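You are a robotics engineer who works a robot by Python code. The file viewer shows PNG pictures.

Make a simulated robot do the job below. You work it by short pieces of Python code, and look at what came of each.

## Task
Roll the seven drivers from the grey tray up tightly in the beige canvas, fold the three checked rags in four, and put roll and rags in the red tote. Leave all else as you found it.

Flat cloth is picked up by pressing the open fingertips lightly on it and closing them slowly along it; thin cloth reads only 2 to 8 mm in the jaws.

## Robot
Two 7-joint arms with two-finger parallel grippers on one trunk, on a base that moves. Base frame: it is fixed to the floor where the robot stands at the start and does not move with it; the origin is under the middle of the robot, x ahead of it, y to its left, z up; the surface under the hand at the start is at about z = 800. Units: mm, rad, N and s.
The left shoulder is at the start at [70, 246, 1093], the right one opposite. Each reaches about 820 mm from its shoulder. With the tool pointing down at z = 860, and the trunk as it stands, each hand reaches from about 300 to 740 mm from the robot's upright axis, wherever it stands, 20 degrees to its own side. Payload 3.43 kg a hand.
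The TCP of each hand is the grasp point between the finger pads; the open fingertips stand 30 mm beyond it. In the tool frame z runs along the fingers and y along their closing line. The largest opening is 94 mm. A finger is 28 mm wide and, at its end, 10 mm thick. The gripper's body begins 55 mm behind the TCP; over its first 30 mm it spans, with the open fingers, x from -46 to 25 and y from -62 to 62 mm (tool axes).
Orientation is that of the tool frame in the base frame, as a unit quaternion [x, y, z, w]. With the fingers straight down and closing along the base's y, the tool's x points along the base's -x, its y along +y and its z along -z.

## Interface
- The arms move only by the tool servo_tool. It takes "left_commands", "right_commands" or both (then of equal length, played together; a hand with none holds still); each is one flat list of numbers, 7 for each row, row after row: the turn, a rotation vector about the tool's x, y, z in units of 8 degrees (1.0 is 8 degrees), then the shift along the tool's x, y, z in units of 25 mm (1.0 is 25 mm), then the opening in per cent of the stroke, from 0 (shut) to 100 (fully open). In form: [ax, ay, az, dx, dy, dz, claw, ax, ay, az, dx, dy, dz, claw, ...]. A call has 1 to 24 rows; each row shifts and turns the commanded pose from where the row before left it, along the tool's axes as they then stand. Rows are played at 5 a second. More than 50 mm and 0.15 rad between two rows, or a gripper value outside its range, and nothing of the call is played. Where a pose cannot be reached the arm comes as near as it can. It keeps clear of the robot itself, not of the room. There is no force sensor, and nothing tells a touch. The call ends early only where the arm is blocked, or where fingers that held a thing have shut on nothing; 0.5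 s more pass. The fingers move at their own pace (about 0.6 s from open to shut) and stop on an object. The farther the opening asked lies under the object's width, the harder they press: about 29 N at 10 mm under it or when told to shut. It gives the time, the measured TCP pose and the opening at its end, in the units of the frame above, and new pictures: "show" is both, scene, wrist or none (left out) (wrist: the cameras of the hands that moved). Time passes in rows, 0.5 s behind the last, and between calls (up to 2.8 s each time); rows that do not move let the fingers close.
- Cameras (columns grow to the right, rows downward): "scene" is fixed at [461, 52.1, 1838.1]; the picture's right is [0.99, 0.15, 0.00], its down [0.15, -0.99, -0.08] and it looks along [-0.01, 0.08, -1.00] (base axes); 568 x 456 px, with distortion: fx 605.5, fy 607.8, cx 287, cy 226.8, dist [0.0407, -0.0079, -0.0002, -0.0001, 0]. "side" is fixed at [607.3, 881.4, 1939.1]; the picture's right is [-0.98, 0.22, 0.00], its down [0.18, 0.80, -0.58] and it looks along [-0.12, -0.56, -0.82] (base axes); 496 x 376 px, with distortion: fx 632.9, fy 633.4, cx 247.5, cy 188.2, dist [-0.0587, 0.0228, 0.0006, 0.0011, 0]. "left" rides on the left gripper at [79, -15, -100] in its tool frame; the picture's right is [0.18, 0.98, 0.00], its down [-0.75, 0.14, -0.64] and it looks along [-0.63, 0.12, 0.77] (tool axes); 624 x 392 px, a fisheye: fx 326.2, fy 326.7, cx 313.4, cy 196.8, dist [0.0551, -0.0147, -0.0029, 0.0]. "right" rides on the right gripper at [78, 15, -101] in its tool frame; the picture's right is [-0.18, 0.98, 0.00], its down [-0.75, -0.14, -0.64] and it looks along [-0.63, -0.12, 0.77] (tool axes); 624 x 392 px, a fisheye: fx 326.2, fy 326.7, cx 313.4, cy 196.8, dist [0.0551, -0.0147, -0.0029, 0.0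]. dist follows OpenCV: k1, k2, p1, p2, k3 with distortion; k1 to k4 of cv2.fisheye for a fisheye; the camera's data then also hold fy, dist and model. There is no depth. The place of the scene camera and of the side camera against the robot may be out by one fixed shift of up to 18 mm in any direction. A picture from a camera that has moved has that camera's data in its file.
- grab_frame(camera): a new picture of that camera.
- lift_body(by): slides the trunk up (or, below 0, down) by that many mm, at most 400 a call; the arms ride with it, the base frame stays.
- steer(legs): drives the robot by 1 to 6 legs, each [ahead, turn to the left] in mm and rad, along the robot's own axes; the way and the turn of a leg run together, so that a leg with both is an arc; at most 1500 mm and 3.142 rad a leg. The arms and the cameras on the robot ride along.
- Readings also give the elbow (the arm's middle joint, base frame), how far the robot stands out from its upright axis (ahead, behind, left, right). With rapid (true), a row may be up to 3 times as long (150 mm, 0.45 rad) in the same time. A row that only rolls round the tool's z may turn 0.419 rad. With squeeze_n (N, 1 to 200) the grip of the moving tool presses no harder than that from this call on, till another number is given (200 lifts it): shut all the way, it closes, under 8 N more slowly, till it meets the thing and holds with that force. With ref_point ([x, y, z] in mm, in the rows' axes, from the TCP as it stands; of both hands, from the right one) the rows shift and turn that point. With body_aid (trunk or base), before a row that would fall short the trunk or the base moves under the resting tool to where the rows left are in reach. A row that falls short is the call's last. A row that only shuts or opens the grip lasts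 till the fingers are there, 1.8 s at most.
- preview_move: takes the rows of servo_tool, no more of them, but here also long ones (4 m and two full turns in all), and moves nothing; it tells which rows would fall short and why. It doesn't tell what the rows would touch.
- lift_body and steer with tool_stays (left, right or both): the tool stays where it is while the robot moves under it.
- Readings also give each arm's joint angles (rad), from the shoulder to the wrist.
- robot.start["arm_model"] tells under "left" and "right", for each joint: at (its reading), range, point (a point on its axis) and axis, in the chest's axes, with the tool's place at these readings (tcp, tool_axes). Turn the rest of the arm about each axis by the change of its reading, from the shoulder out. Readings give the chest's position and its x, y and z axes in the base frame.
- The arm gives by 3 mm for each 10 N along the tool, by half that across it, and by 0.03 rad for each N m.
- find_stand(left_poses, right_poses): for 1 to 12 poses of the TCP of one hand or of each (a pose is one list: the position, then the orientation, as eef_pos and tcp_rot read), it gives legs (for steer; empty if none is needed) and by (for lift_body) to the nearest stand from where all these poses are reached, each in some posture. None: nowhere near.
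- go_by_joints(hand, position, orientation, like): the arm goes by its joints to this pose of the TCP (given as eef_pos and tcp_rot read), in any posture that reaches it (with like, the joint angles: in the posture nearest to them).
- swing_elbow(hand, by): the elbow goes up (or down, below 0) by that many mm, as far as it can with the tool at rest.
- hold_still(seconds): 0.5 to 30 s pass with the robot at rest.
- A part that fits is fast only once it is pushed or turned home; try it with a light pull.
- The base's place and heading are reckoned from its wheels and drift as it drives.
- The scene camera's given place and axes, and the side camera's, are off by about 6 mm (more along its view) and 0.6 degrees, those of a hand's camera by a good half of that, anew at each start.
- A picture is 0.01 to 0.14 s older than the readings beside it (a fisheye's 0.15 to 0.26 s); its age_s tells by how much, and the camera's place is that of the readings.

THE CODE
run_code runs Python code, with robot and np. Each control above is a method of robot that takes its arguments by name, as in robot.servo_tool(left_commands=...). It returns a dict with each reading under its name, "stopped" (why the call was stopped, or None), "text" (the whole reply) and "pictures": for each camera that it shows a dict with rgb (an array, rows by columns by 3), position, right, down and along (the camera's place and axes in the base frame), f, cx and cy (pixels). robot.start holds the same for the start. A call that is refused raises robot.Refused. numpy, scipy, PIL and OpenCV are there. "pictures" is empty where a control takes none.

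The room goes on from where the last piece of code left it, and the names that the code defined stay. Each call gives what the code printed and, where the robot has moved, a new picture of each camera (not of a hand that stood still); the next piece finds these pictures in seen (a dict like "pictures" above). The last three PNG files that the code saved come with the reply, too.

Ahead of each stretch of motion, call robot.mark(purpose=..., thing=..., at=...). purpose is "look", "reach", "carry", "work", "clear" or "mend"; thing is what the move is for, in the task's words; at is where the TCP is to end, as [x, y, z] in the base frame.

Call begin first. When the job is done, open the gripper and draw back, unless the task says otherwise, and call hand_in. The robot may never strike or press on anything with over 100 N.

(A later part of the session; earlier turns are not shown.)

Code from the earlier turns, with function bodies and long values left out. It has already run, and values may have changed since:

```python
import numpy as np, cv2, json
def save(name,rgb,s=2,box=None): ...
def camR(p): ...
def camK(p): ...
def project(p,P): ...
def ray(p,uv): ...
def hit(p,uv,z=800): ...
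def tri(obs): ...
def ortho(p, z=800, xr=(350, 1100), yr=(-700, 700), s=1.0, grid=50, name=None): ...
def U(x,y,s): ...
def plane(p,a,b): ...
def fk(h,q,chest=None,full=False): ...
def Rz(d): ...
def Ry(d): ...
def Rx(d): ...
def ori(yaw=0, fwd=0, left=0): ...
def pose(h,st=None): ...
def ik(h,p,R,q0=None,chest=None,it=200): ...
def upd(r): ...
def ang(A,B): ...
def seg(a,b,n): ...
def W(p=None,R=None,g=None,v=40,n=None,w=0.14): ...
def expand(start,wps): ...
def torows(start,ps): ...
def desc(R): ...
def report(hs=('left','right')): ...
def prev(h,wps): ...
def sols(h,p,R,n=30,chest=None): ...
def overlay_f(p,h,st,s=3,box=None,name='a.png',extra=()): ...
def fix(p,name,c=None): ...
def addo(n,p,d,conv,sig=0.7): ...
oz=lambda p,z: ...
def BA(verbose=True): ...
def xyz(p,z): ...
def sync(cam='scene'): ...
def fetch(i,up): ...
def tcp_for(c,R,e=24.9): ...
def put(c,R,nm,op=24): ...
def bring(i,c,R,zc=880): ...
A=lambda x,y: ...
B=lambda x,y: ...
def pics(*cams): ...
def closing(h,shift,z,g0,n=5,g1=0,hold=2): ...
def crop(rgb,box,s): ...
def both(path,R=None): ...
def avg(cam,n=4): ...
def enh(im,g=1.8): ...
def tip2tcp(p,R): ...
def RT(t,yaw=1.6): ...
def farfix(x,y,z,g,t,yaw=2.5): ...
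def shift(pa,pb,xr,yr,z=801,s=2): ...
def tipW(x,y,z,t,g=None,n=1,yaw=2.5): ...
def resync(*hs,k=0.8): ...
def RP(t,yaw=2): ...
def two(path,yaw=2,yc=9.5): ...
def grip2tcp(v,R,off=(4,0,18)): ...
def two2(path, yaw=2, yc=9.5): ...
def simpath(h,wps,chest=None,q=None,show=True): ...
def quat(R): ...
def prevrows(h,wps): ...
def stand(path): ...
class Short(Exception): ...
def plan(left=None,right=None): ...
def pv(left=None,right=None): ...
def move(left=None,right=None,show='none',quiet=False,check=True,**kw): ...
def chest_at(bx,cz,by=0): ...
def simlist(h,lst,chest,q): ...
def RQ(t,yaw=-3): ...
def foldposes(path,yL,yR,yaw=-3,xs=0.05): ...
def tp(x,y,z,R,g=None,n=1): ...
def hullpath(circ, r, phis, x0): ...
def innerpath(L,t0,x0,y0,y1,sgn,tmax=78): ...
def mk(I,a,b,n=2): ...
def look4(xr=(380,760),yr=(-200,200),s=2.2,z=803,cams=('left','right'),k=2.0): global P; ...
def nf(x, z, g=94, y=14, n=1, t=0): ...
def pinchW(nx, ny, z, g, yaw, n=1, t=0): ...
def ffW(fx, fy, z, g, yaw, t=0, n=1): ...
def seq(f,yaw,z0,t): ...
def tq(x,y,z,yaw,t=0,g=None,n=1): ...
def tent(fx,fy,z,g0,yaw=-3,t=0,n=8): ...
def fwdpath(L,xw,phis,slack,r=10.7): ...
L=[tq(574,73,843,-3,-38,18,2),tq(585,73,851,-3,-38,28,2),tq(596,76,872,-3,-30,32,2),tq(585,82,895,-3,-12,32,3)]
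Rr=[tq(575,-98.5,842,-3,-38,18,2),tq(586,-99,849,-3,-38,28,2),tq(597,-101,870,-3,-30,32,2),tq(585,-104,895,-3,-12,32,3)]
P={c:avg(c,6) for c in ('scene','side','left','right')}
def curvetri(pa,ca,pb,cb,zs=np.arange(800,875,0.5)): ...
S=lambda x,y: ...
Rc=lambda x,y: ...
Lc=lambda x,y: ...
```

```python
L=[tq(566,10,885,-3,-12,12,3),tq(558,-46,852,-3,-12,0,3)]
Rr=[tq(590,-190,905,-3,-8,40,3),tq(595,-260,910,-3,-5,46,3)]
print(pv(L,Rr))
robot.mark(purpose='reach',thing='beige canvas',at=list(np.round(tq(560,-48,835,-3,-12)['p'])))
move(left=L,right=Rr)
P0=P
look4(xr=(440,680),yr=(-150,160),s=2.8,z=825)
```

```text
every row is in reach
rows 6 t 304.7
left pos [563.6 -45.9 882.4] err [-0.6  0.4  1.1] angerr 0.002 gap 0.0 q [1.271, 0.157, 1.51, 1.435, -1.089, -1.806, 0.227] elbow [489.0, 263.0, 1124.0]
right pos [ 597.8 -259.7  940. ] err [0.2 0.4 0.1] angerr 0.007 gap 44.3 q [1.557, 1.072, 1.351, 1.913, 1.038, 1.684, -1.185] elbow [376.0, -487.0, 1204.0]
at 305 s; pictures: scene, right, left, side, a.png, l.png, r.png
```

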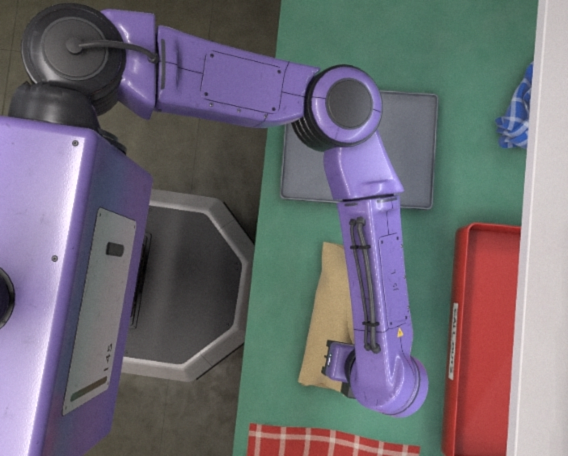

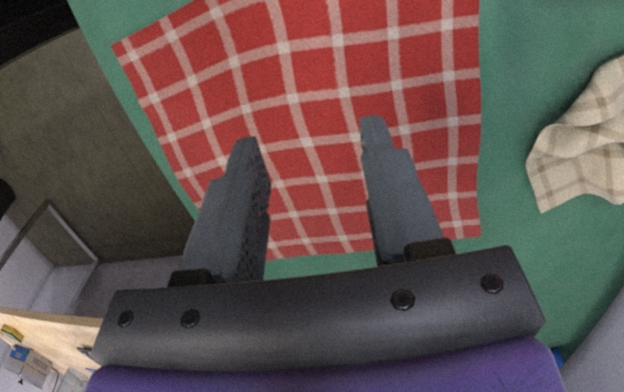

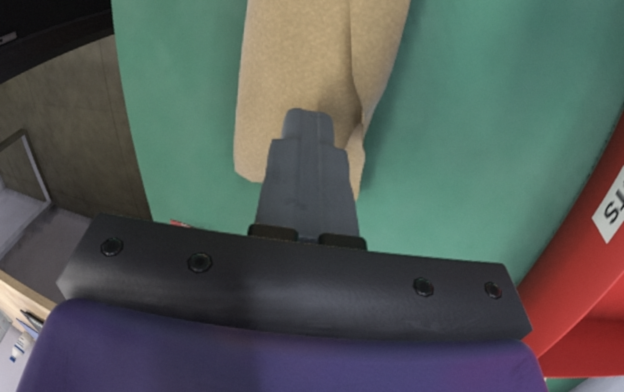

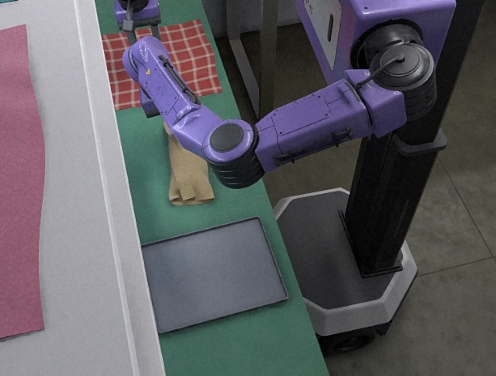

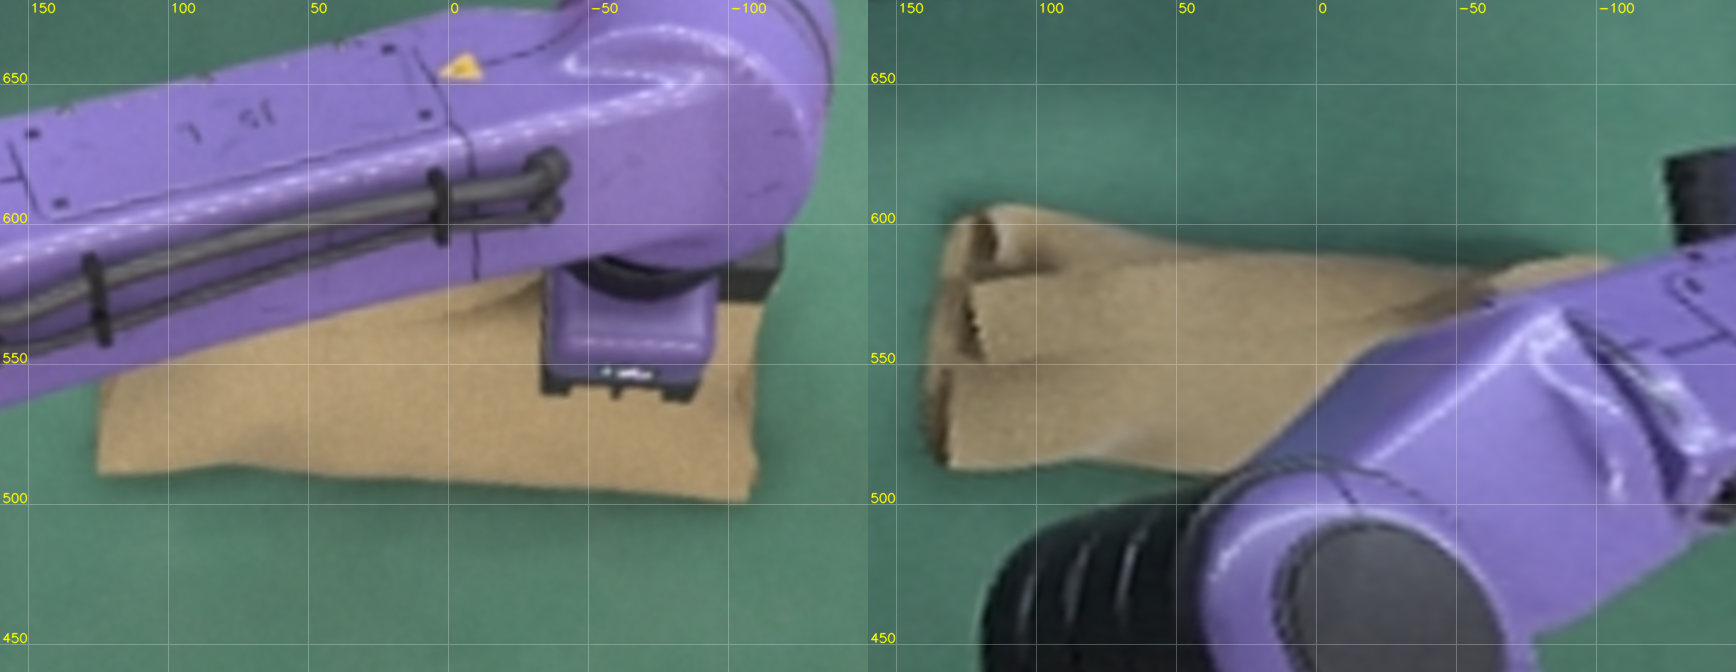

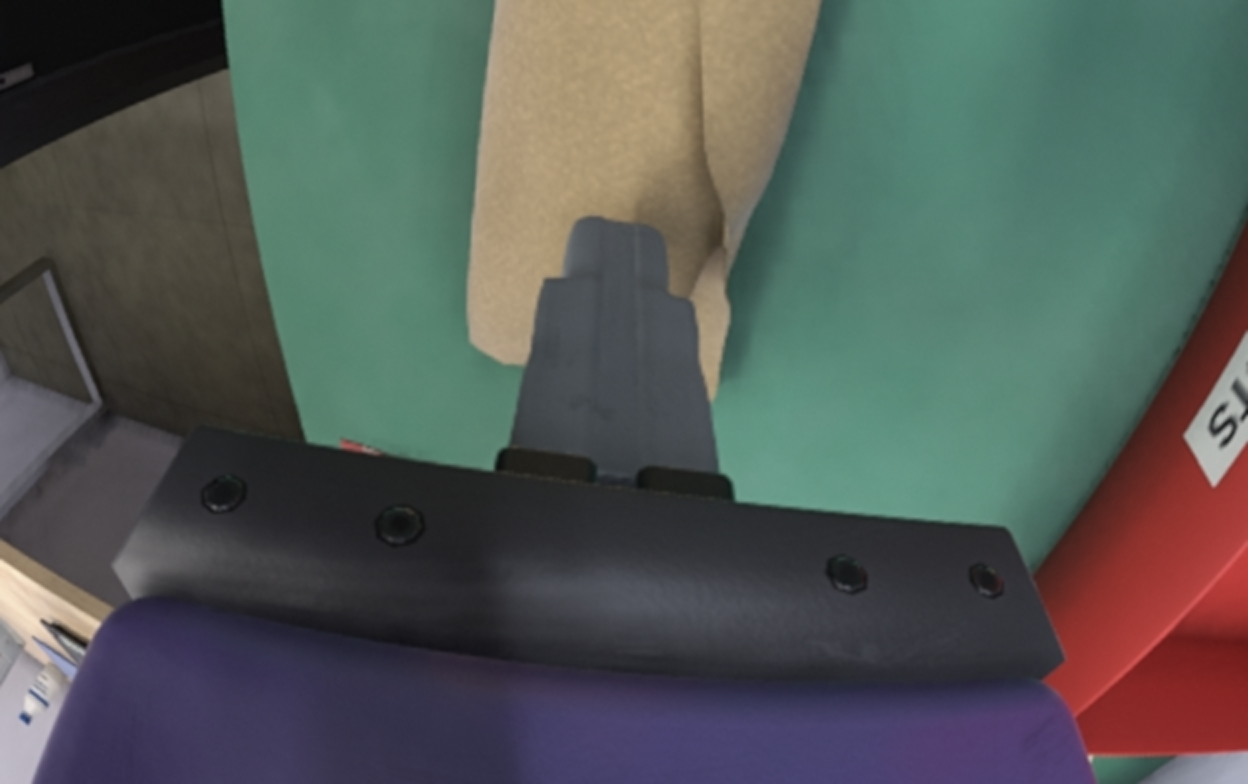

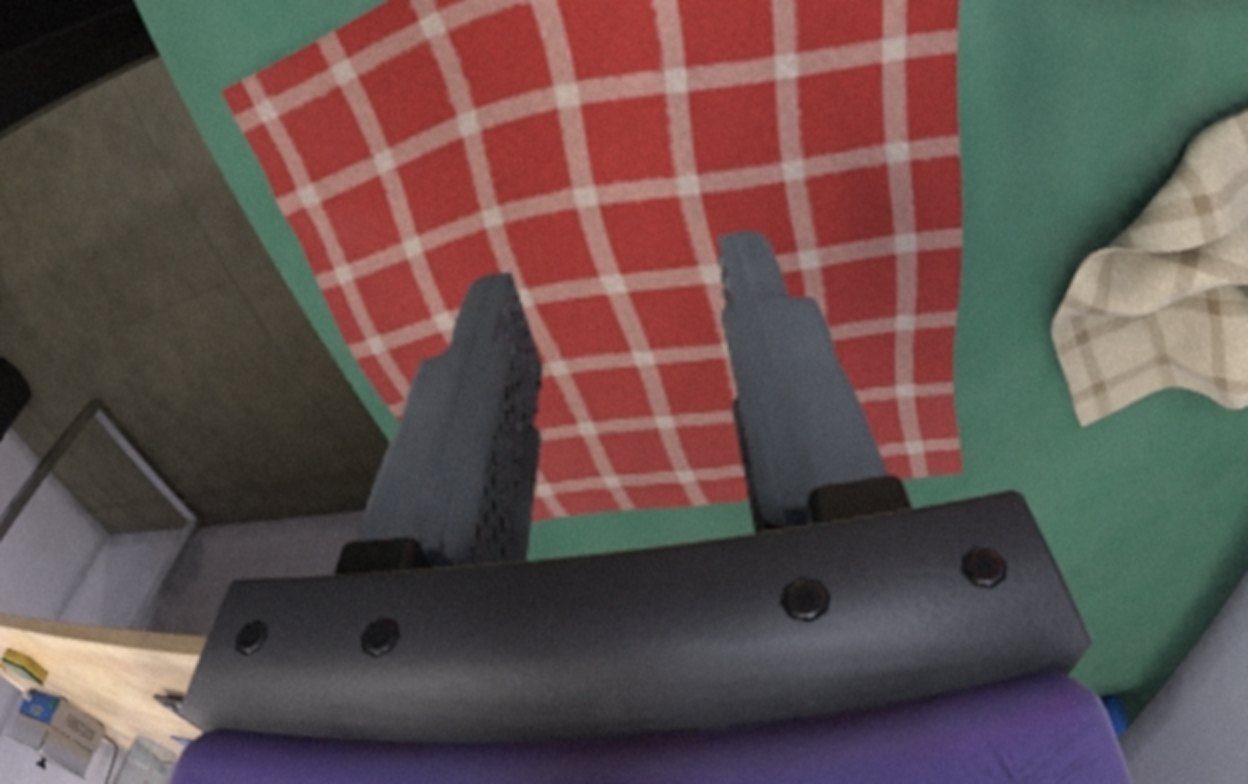

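```python
P['left']=avg('left',8)
save('l.png',enh(P['left']['rgb'],2.2),5.5,(300,0,430,210))
print(P['left']['position'])
L2=lambda x,y:(x/2-0.25,y/2-0.25)
edge=[L2(700,0),L2(701,60),L2(704,120),L2(709,170),L2(720,200),L2(725,225),L2(725,245)]
print('edge vs old left');curvetri(P['left'],edge,P0['left'],[Lc(310,128),Lc(314,250),Lc(305,500),Lc(305,800),Lc(318,920),Lc(335,985),Lc(358,1050),Lc(362,1090)])
print('edge vs scene');curvetri(P['left'],edge,P0['scene'],[S(434,500),S(434,600),S(440,680),S(450,740),S(466,785),S(474,815),S(480,850)])
print('near bound right');curvetri(P['left'],[L2(718,248),L2(705,265),L2(695,290)],P0['right'],[Rc(712,0),Rc(722,50),Rc(742,150),Rc(757,250),Rc(790,350),Rc(835,470),Rc(865,570),Rc(882,650)])
print('far bound right');curvetri(P['left'],[L2(726,260),L2(727,290),L2(729,320),L2(722,360),L2(714,400)],P0['right'],[Rc(725,20),Rc(800,115),Rc(850,200),Rc(900,310),Rc(955,440),Rc(958,500),Rc(915,575),Rc(882,650)])
```

```text
[579.55857413  26.64815221 984.2402895 ]
edge vs old left
[565.4  15.9 836.5] res 0.2
[568.1   3.3 839. ] res 0.1
[571.3  -9.1 841.5] res 0.1
[574.5 -20.5 840.5] res 0.0
[578.4 -25.5 844.5] res 0.1
[580.7 -31.2 844.5] res 0.1
[581.8 -36.5 843.5] res 0.1
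edge vs scene
[564.8  15.4 830. ] res 0.1
[567.4   1.8 829.5] res 0.1
[570.6 -12.  830. ] res 0.1
[574.2 -23.  833. ] res 0.0
[578.3 -30.4 831.5] res 0.0
[580.9 -36.6 831.5] res 0.0
[582.  -40.8 834. ] res 0.0
near bound right
[580.4 -41.6 835. ] res 1.9
[578.2 -48.7 831.5] res 0.1
[577.  -57.6 829.5] res 0.1
far bound right
[583.  -42.6 838.5] res 4.0
[584.7 -46.7 846. ] res 0.1
[587.3 -58.1 840. ] res 0.1
[588.8 -76.6 831. ] res 0.1
[589.9 -93.8 827.5] res 0.1
at 305 s; pictures: l.png
```

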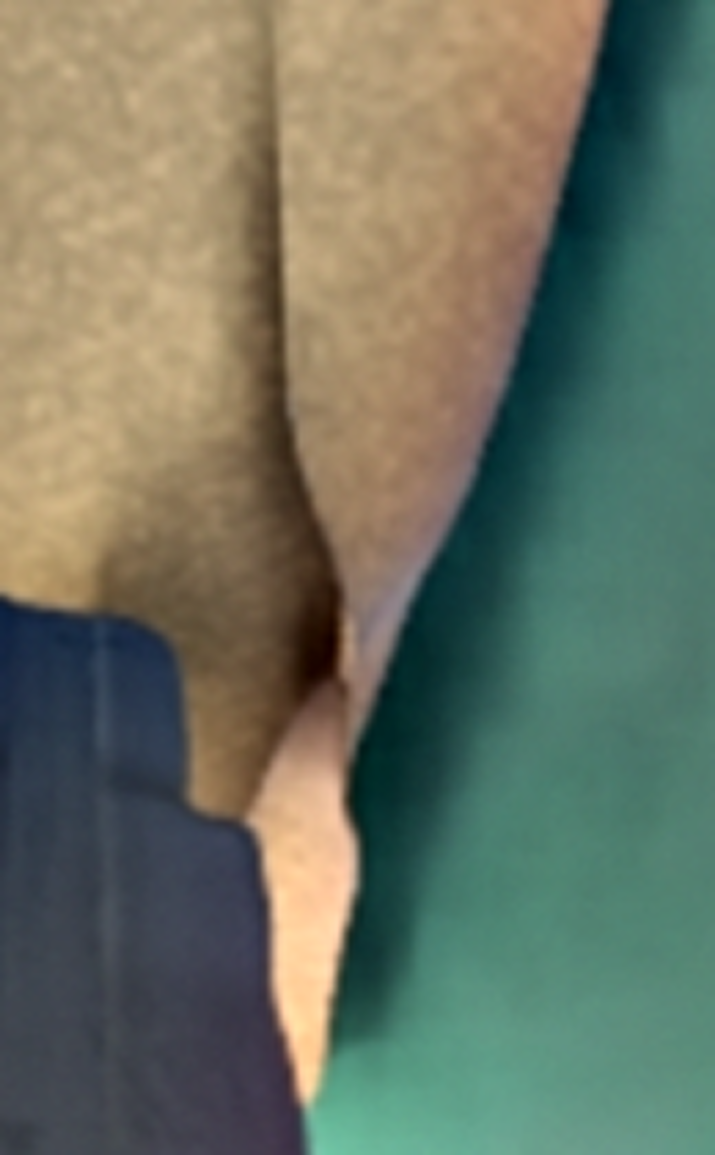

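```python
L=[tq(561,-46,833.5,-3,-12,0,2),tq(575,-45,831,-3,-12,0,1),tq(588,-42,826,-3,-12,0,1),tq(597,-32,825,-3,-12,0,1),tq(599,-10,826,-3,-12,0,2),tq(600,20,826.5,-3,-12,0,2)]
robot.mark(purpose='work',thing='beige canvas',at=list(np.round(tq(600,115,826,-3,-12)['p'])))
move(left=L)
look4(xr=(440,680),yr=(-150,160),s=2.8,z=820,cams=('left',))
```

```text
rows 9 t 307.0
left pos [605.7  19.9 856.7] err [-0.5  0.2  0.9] angerr 0.003 gap 0.0 q [1.213, 0.293, 1.552, 1.389, -1.143, -1.805, 0.047] elbow [479.0, 302.0, 1111.0]
at 307 s; pictures: scene, left, side, a.png, l.png
```

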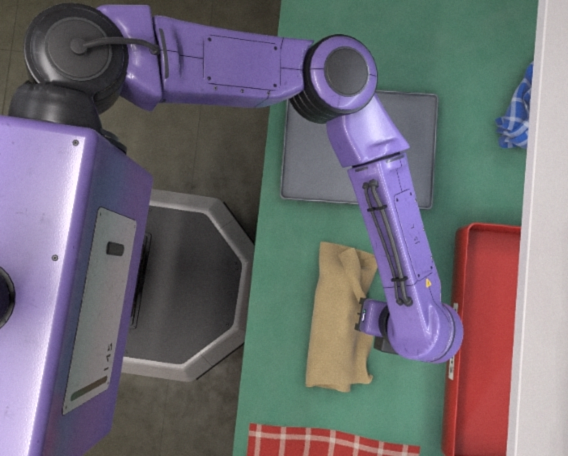

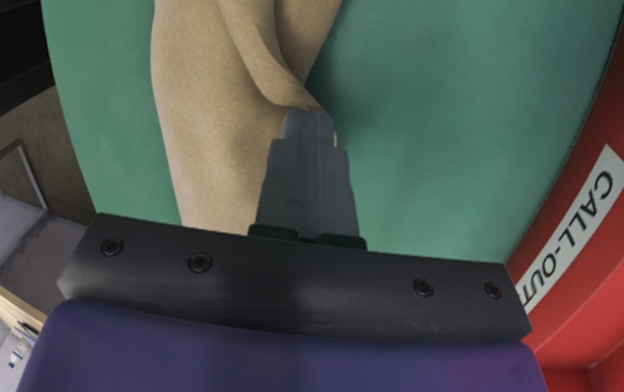

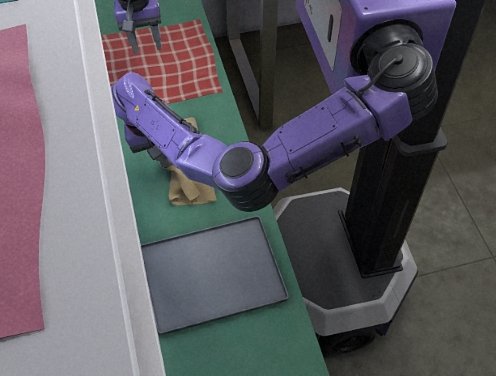

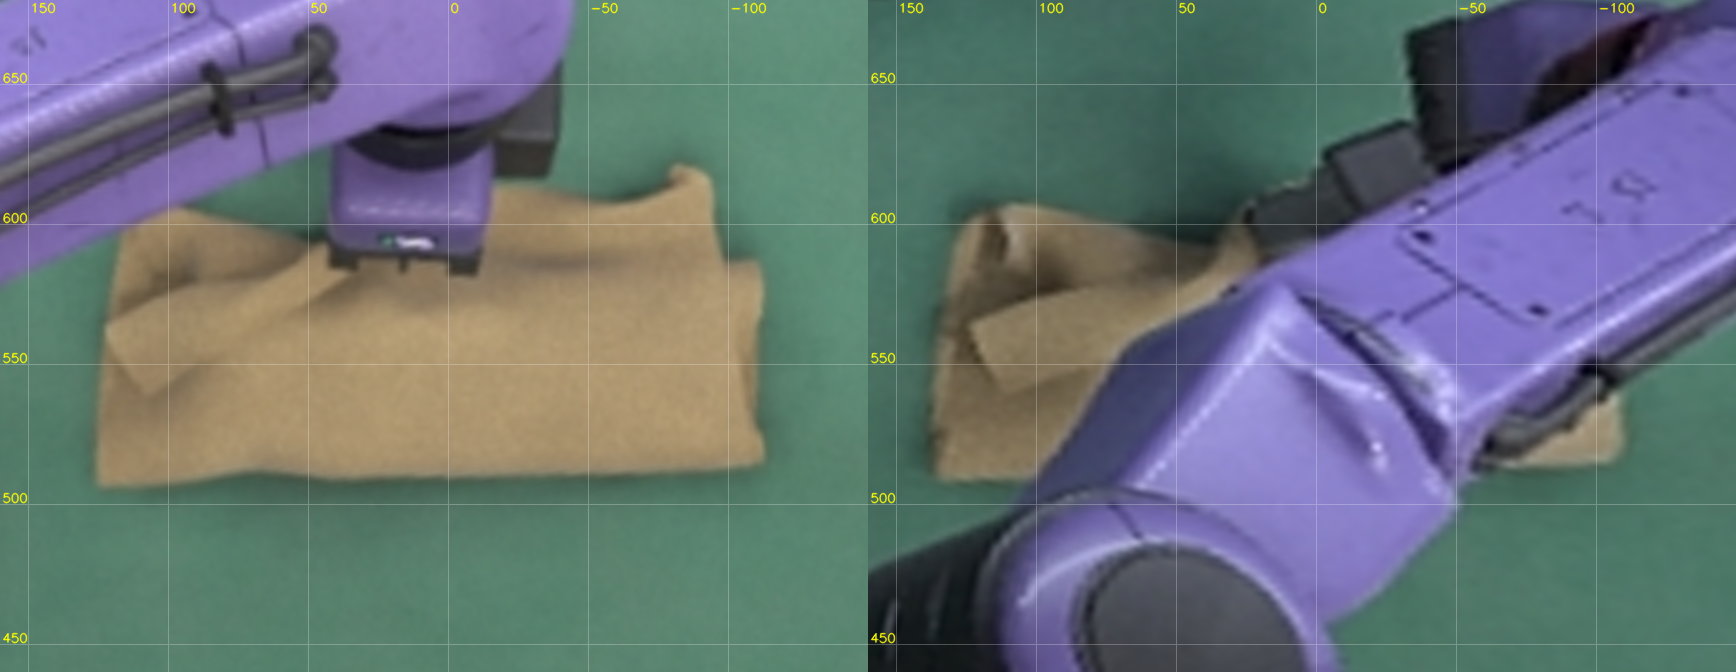

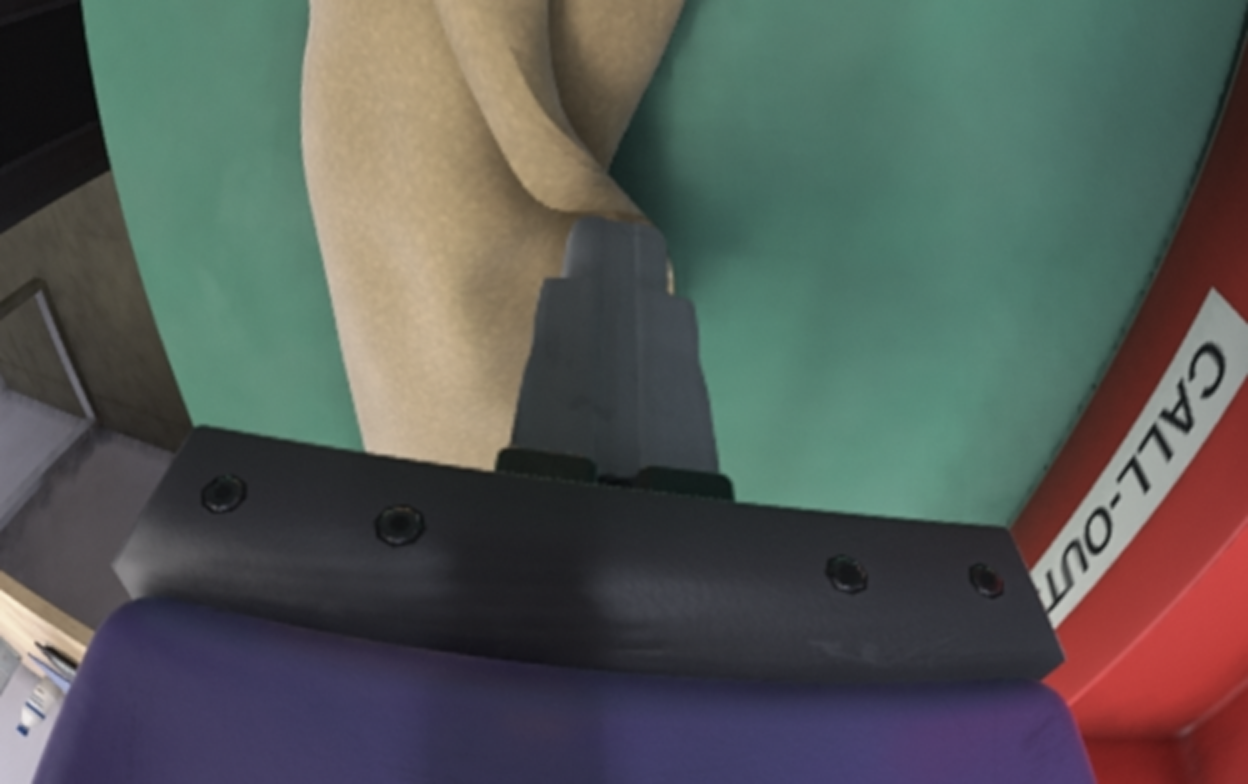

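```python
L=[tq(608,20,826,-3,-12,0,1),tq(618,17,826,-3,-12,0,1),tq(622,17,842,-3,-10,10,1),tq(604,36,862,-3,-4,32,2),tq(578,60,864,-3,5,44,3)]
robot.mark(purpose='mend',thing='beige canvas',at=list(np.round(tq(578,62,838,-3,5)['p'])))
move(left=L)
P0=P
look4(xr=(440,680),yr=(-150,160),s=2.8,z=825,cams=('left',))
```

```text
rows 8 t 309.3
left pos [574.9  60.1 895.2] err [-0.5 -0.   1.3] angerr 0.002 gap 43.8 q [1.281, 0.571, 1.504, 1.899, -1.445, -1.702, 0.264] elbow [460.0, 378.0, 1137.0]
at 309 s; pictures: scene, left, side, a.png, l.png
```

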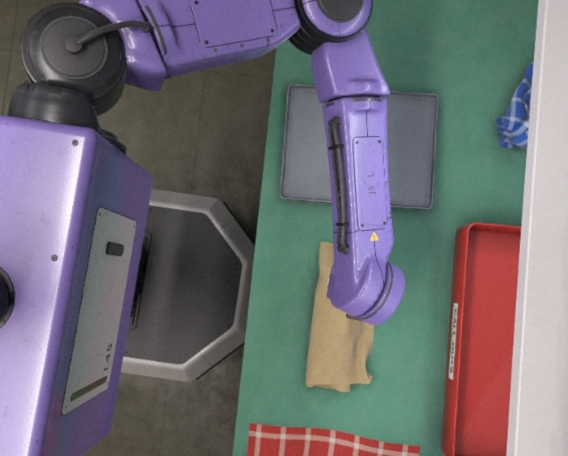

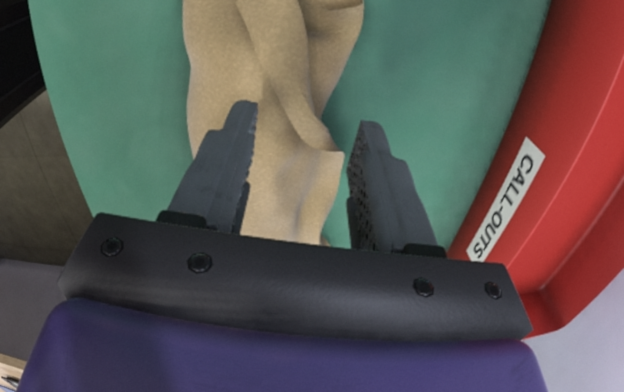

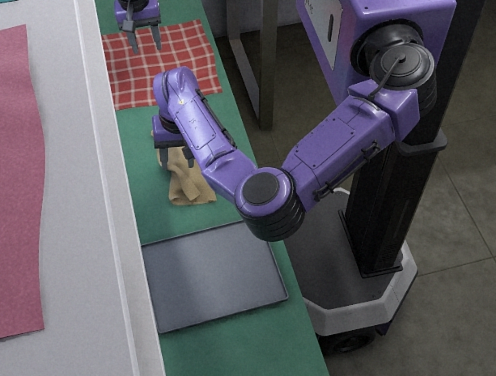

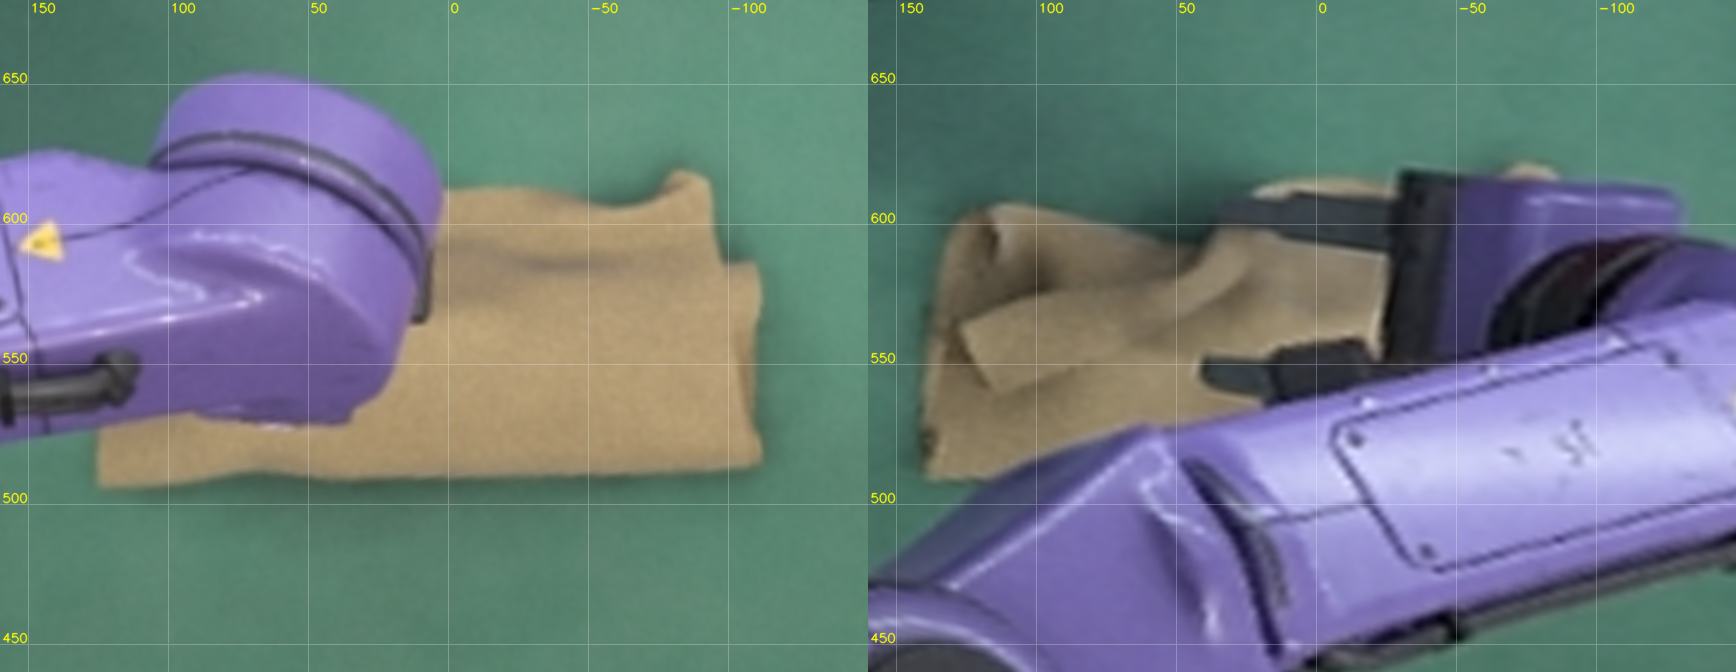

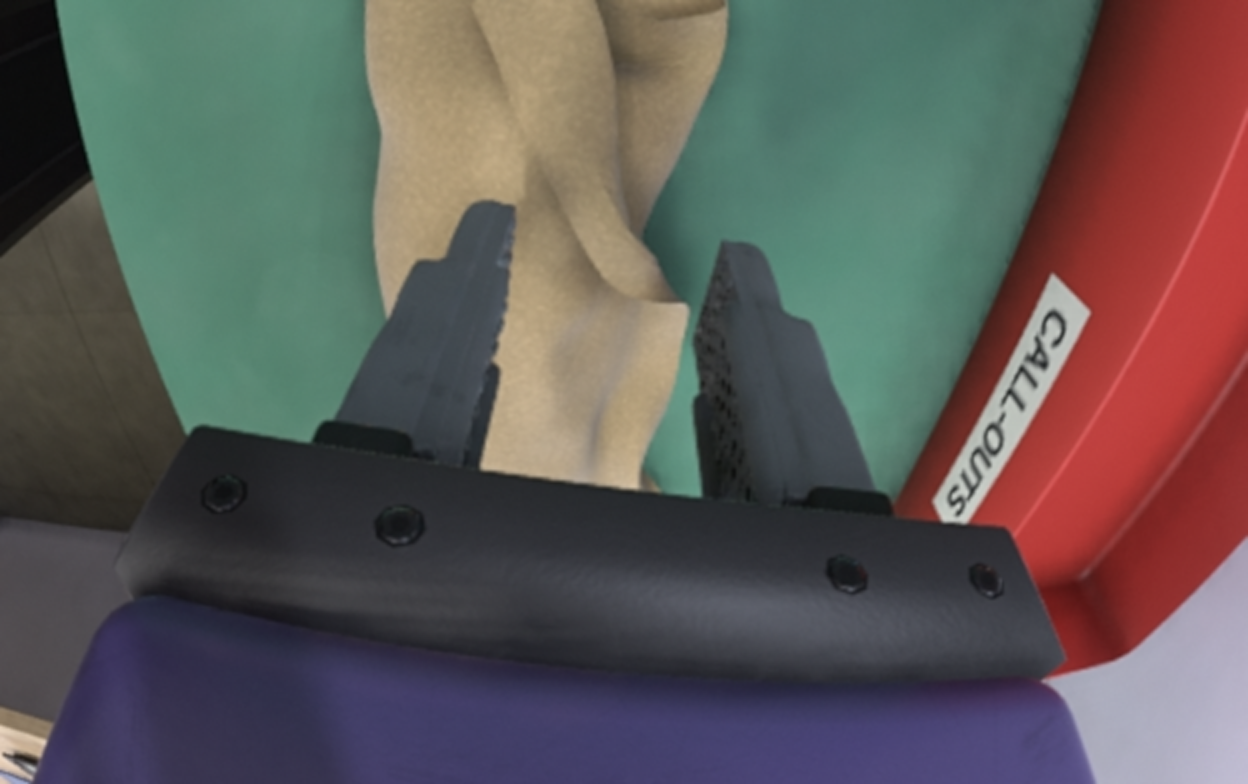

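```python
L=[tq(548,85,862,-3,20,32,3),tq(515,102,838,-3,38,26,4)]
robot.mark(purpose='mend',thing='beige canvas',at=list(np.round(tq(552,102,818,-3,38)['p'])))
move(left=L)
P1=P
look4(xr=(440,680),yr=(-150,160),s=2.8,z=815,cams=('left',))
```

```text
rows 7 t 311.2
left pos [495.9 102.7 863. ] err [-0.7 -0.3  1.4] angerr 0.006 gap 25.9 q [1.072, 0.791, 1.225, 2.361, -2.449, -1.777, 0.744] elbow [403.0, 433.0, 1097.0]
at 311 s; pictures: scene, left, side, a.png, l.png
```

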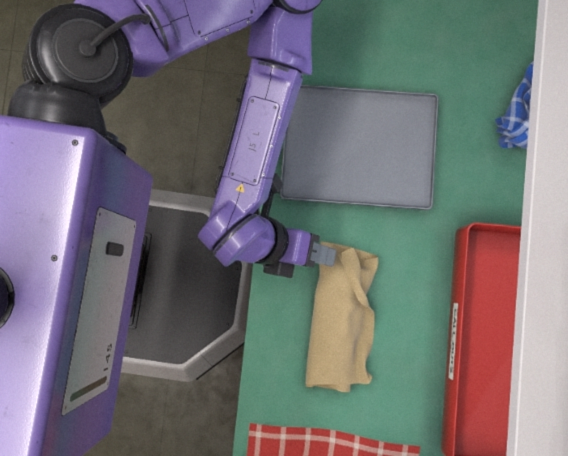

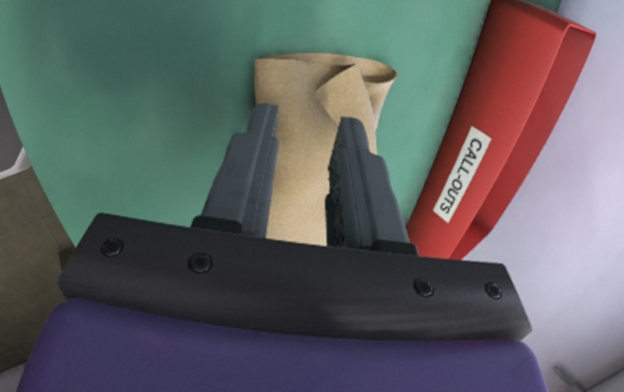

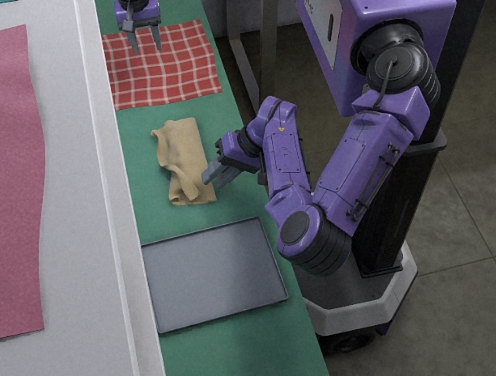

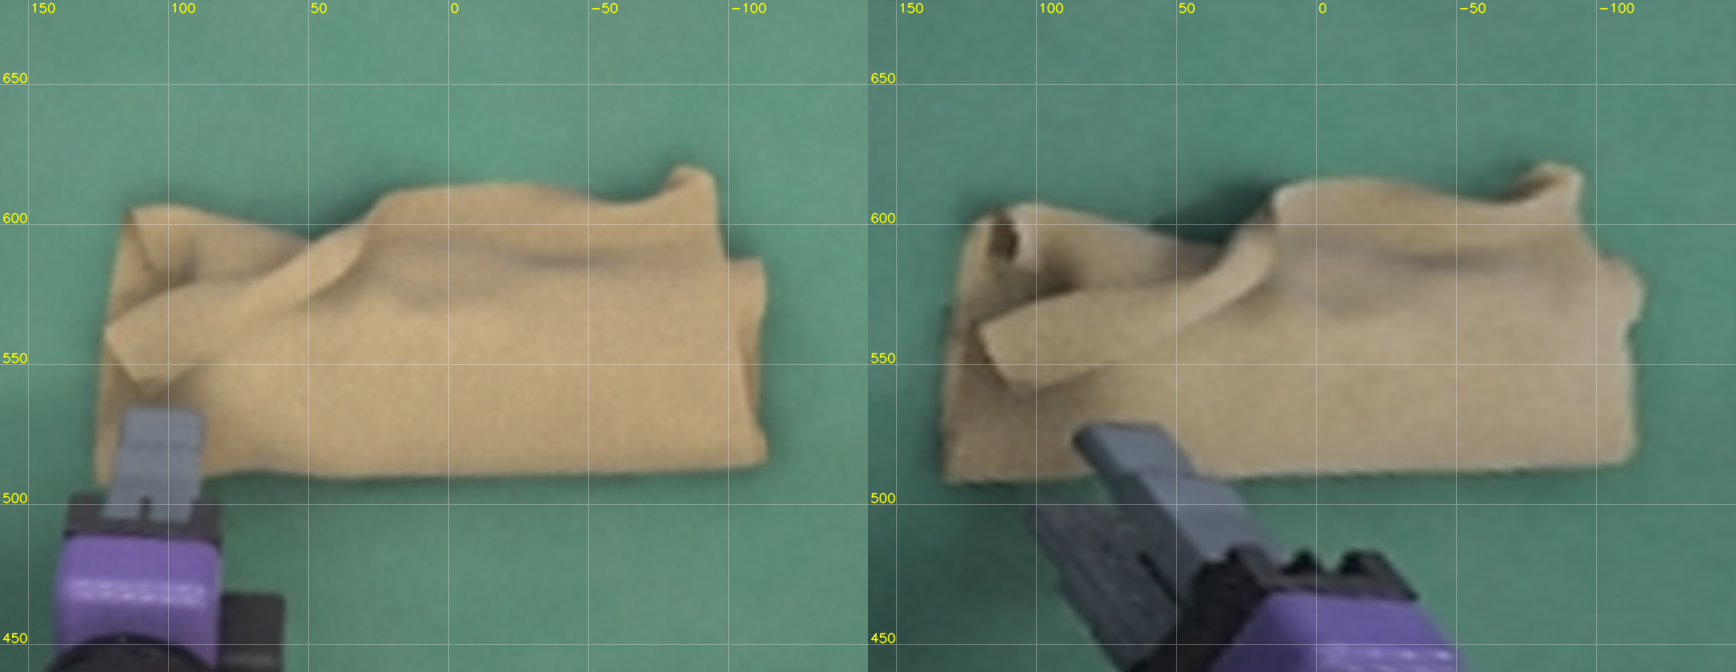

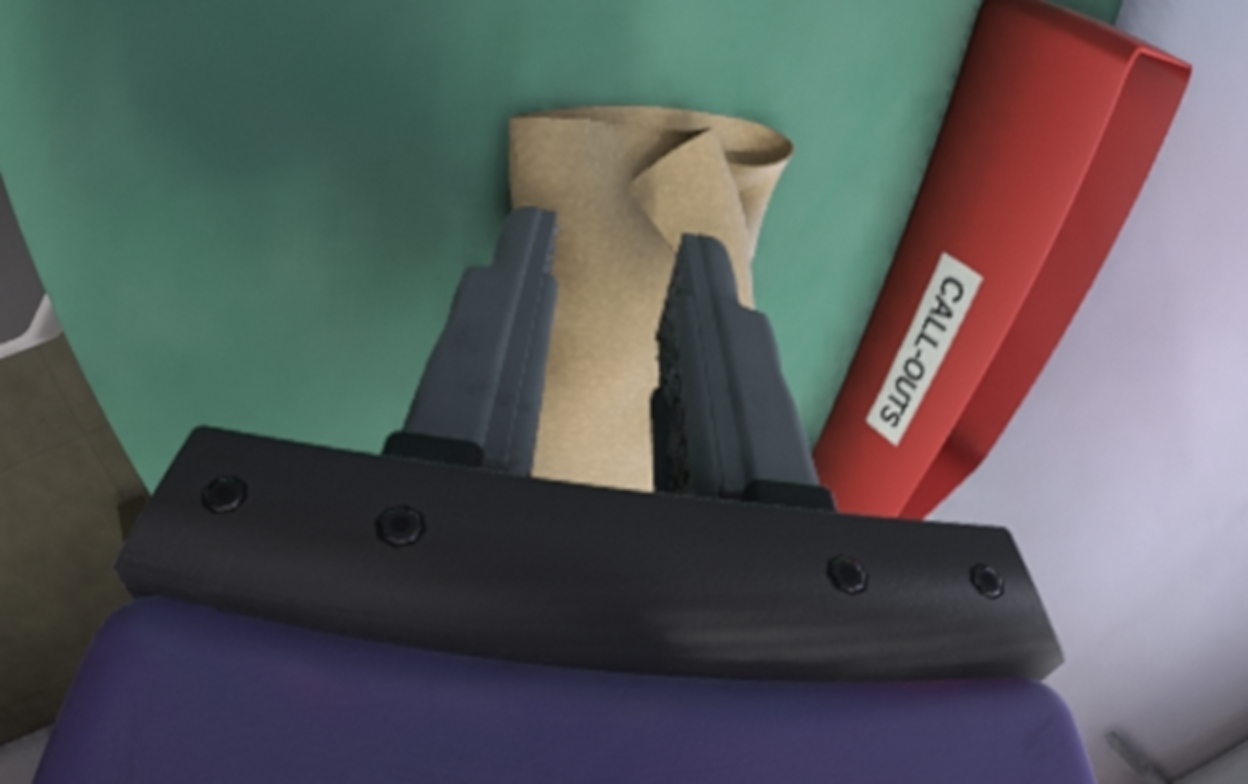

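```python
P={c:avg(c,8) for c in ('scene','side','left')}
save('l.png',enh(P['left']['rgb'],2.5),8,(245,40,405,150))
save('s.png',enh(P['side']['rgb'],2.5),14,(155,150,230,215))
save('a.png',enh(P['scene']['rgb'],2.5),14,(310,235,390,310))
```

```text
at 311 s; pictures: l.png, s.png, a.png
```

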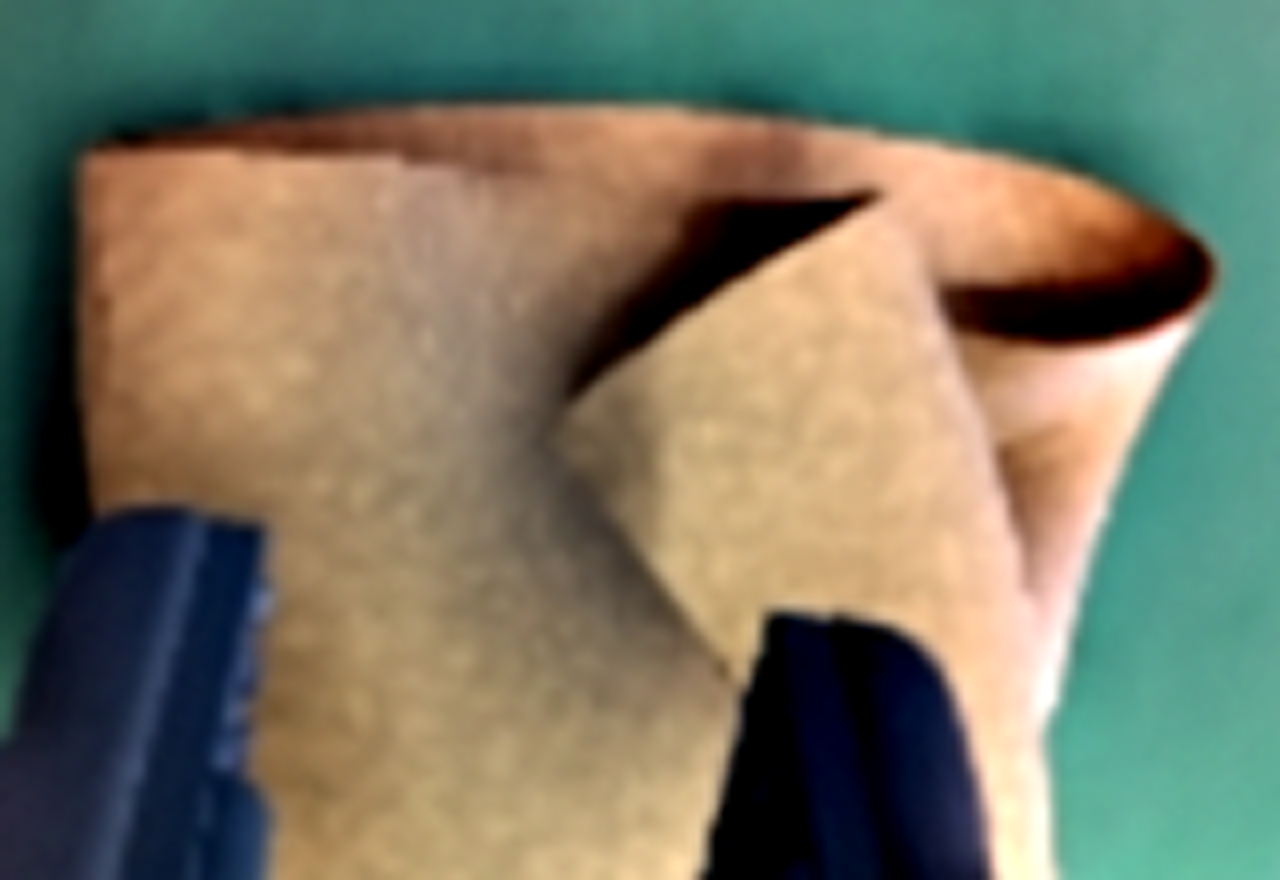

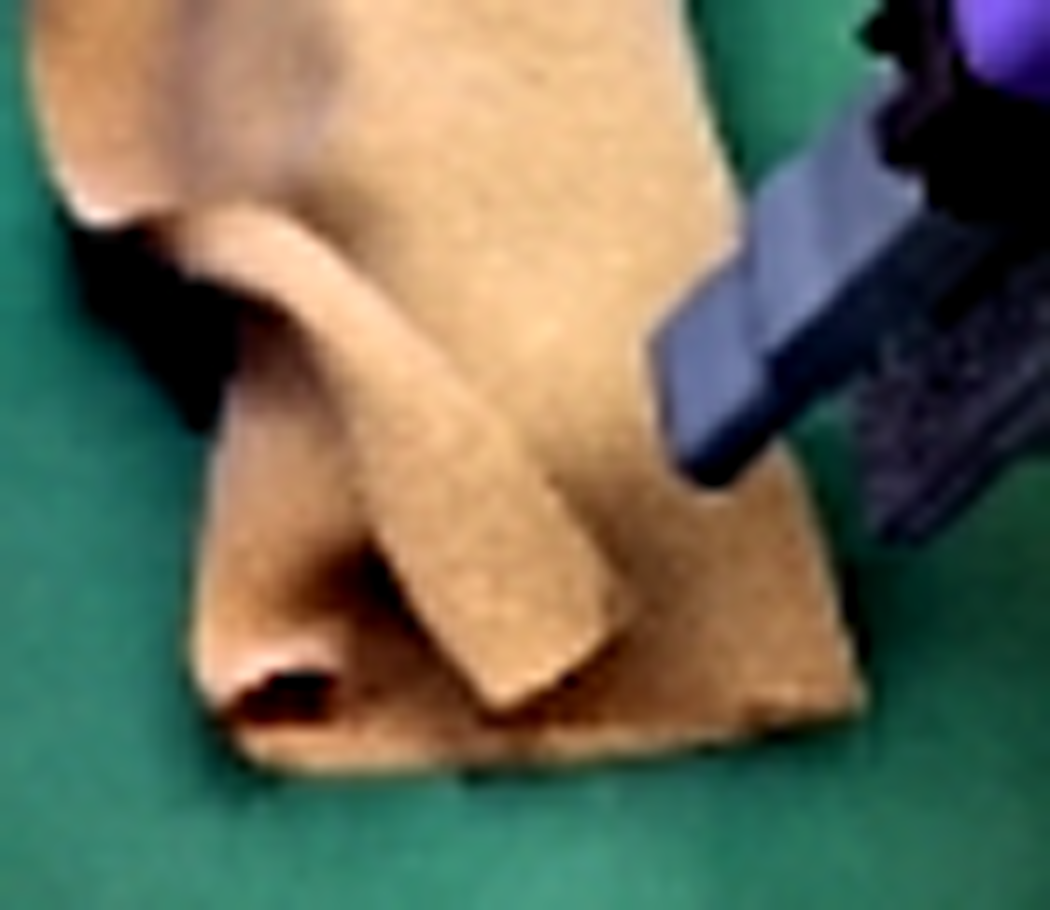

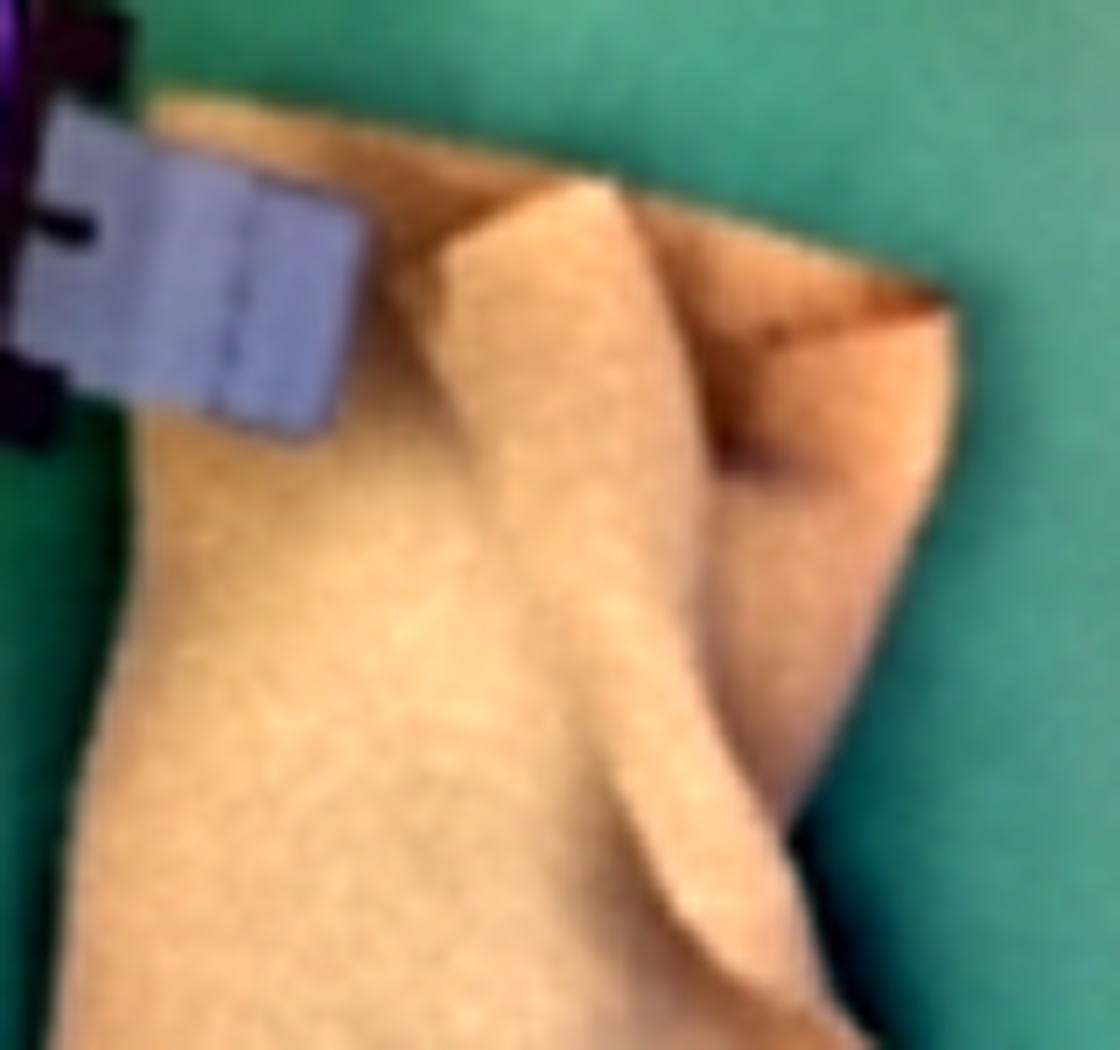

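```python
def C(s,x0,y0): return lambda x,y:((x+0.5)/s-0.5+x0,(y+0.5)/s-0.5+y0)
l=C(8,245,40);s=C(14,155,150);a=C(14,310,235)
print('corner',tri([(P['left'],l(548,432)),(P['side'],s(638,605)),(P['scene'],a(385,280))]))
print('corner2',tri([(P['left'],l(665,330)),(P['side'],s(600,645)),(P['scene'],a(447,248))]))
print('crest corner',tri([(P['left'],l(885,190)),(P['side'],s(497,712)),(P['scene'],a(612,178))]))
print('near fold',tri([(P['left'],l(78,152)),(P['side'],s(866,705)),(P['scene'],a(150,90))]))
print('edge');curvetri(P['left'],[l(560,450),l(620,530),l(680,620),l(735,685)],P['side'],[s(638,605),s(590,530),s(545,470),s(490,405),s(420,330),s(350,260)])
for z in (803,806,810): print(z,hit(P['left'],l(400,160),z),hit(P['left'],l(720,200),z))
```

```text
corner (array([538.21307056, 107.21316984, 814.41675224]), [1.1, 1.3, 0.4])
corner2 (array([545.54174063, 113.24325355, 815.0665946 ]), [1.9, 0.8, 1.4])
crest corner (array([563.1786093 , 123.40328322, 816.80113191]), [1.2, 1.0, 0.3])
near fold (array([506.89564014, 126.6406423 , 804.32232956]), [1.6, 1.4, 0.4])
edge
[538.7 107.  814.5] res 0.5
[540.8 102.8 819.5] res 0.1
[543.6  97.5 824. ] res 0.1
[546.6  93.6 827.5] res 0.1
803 [530.9670808 124.5370035 803.       ] [560.52313213 118.91276461 803.        ]
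806 [528.6947088  125.76530475 806.        ] [557.59406957 120.26602791 806.        ]
810 [525.66487946 127.40303976 810.        ] [553.68865283 122.07037897 810.        ]
at 311 s; pictures: none, as the robot has not moved
```

```python
L=[tq(528,80,856,3,20,10,3),tq(548,45,848,12,-6,0,4),tq(556,47,836,12,-12,0,1),tq(567,50,833.5,12,-12,0,1),tq(580,53,831,12,-12,0,1),tq(594,56,826,12,-12,0,1),tq(607,58,823.5,12,-12,0,1),tq(618,59,824,12,-12,0,1),tq(620,62,842,12,-12,0,1),tq(590,80,858,8,-12,0,2),tq(560,88,856,8,-12,0,2)]
robot.mark(purpose='mend',thing='beige canvas',at=list(np.round(L[7]['p'])))
move(left=L)
P1=P
look4(xr=(440,680),yr=(-150,160),s=2.8,z=820,cams=('left',))
```

```text
rows 18 t 315.4
left pos [565.1  89.  886.4] err [-1.1  0.1  1.1] angerr 0.006 gap 0.0 q [1.19, 0.614, 1.614, 1.77, -1.133, -1.831, 0.298] elbow [448.0, 389.0, 1119.0]
at 315 s; pictures: scene, left, side, a.png, l.png
```

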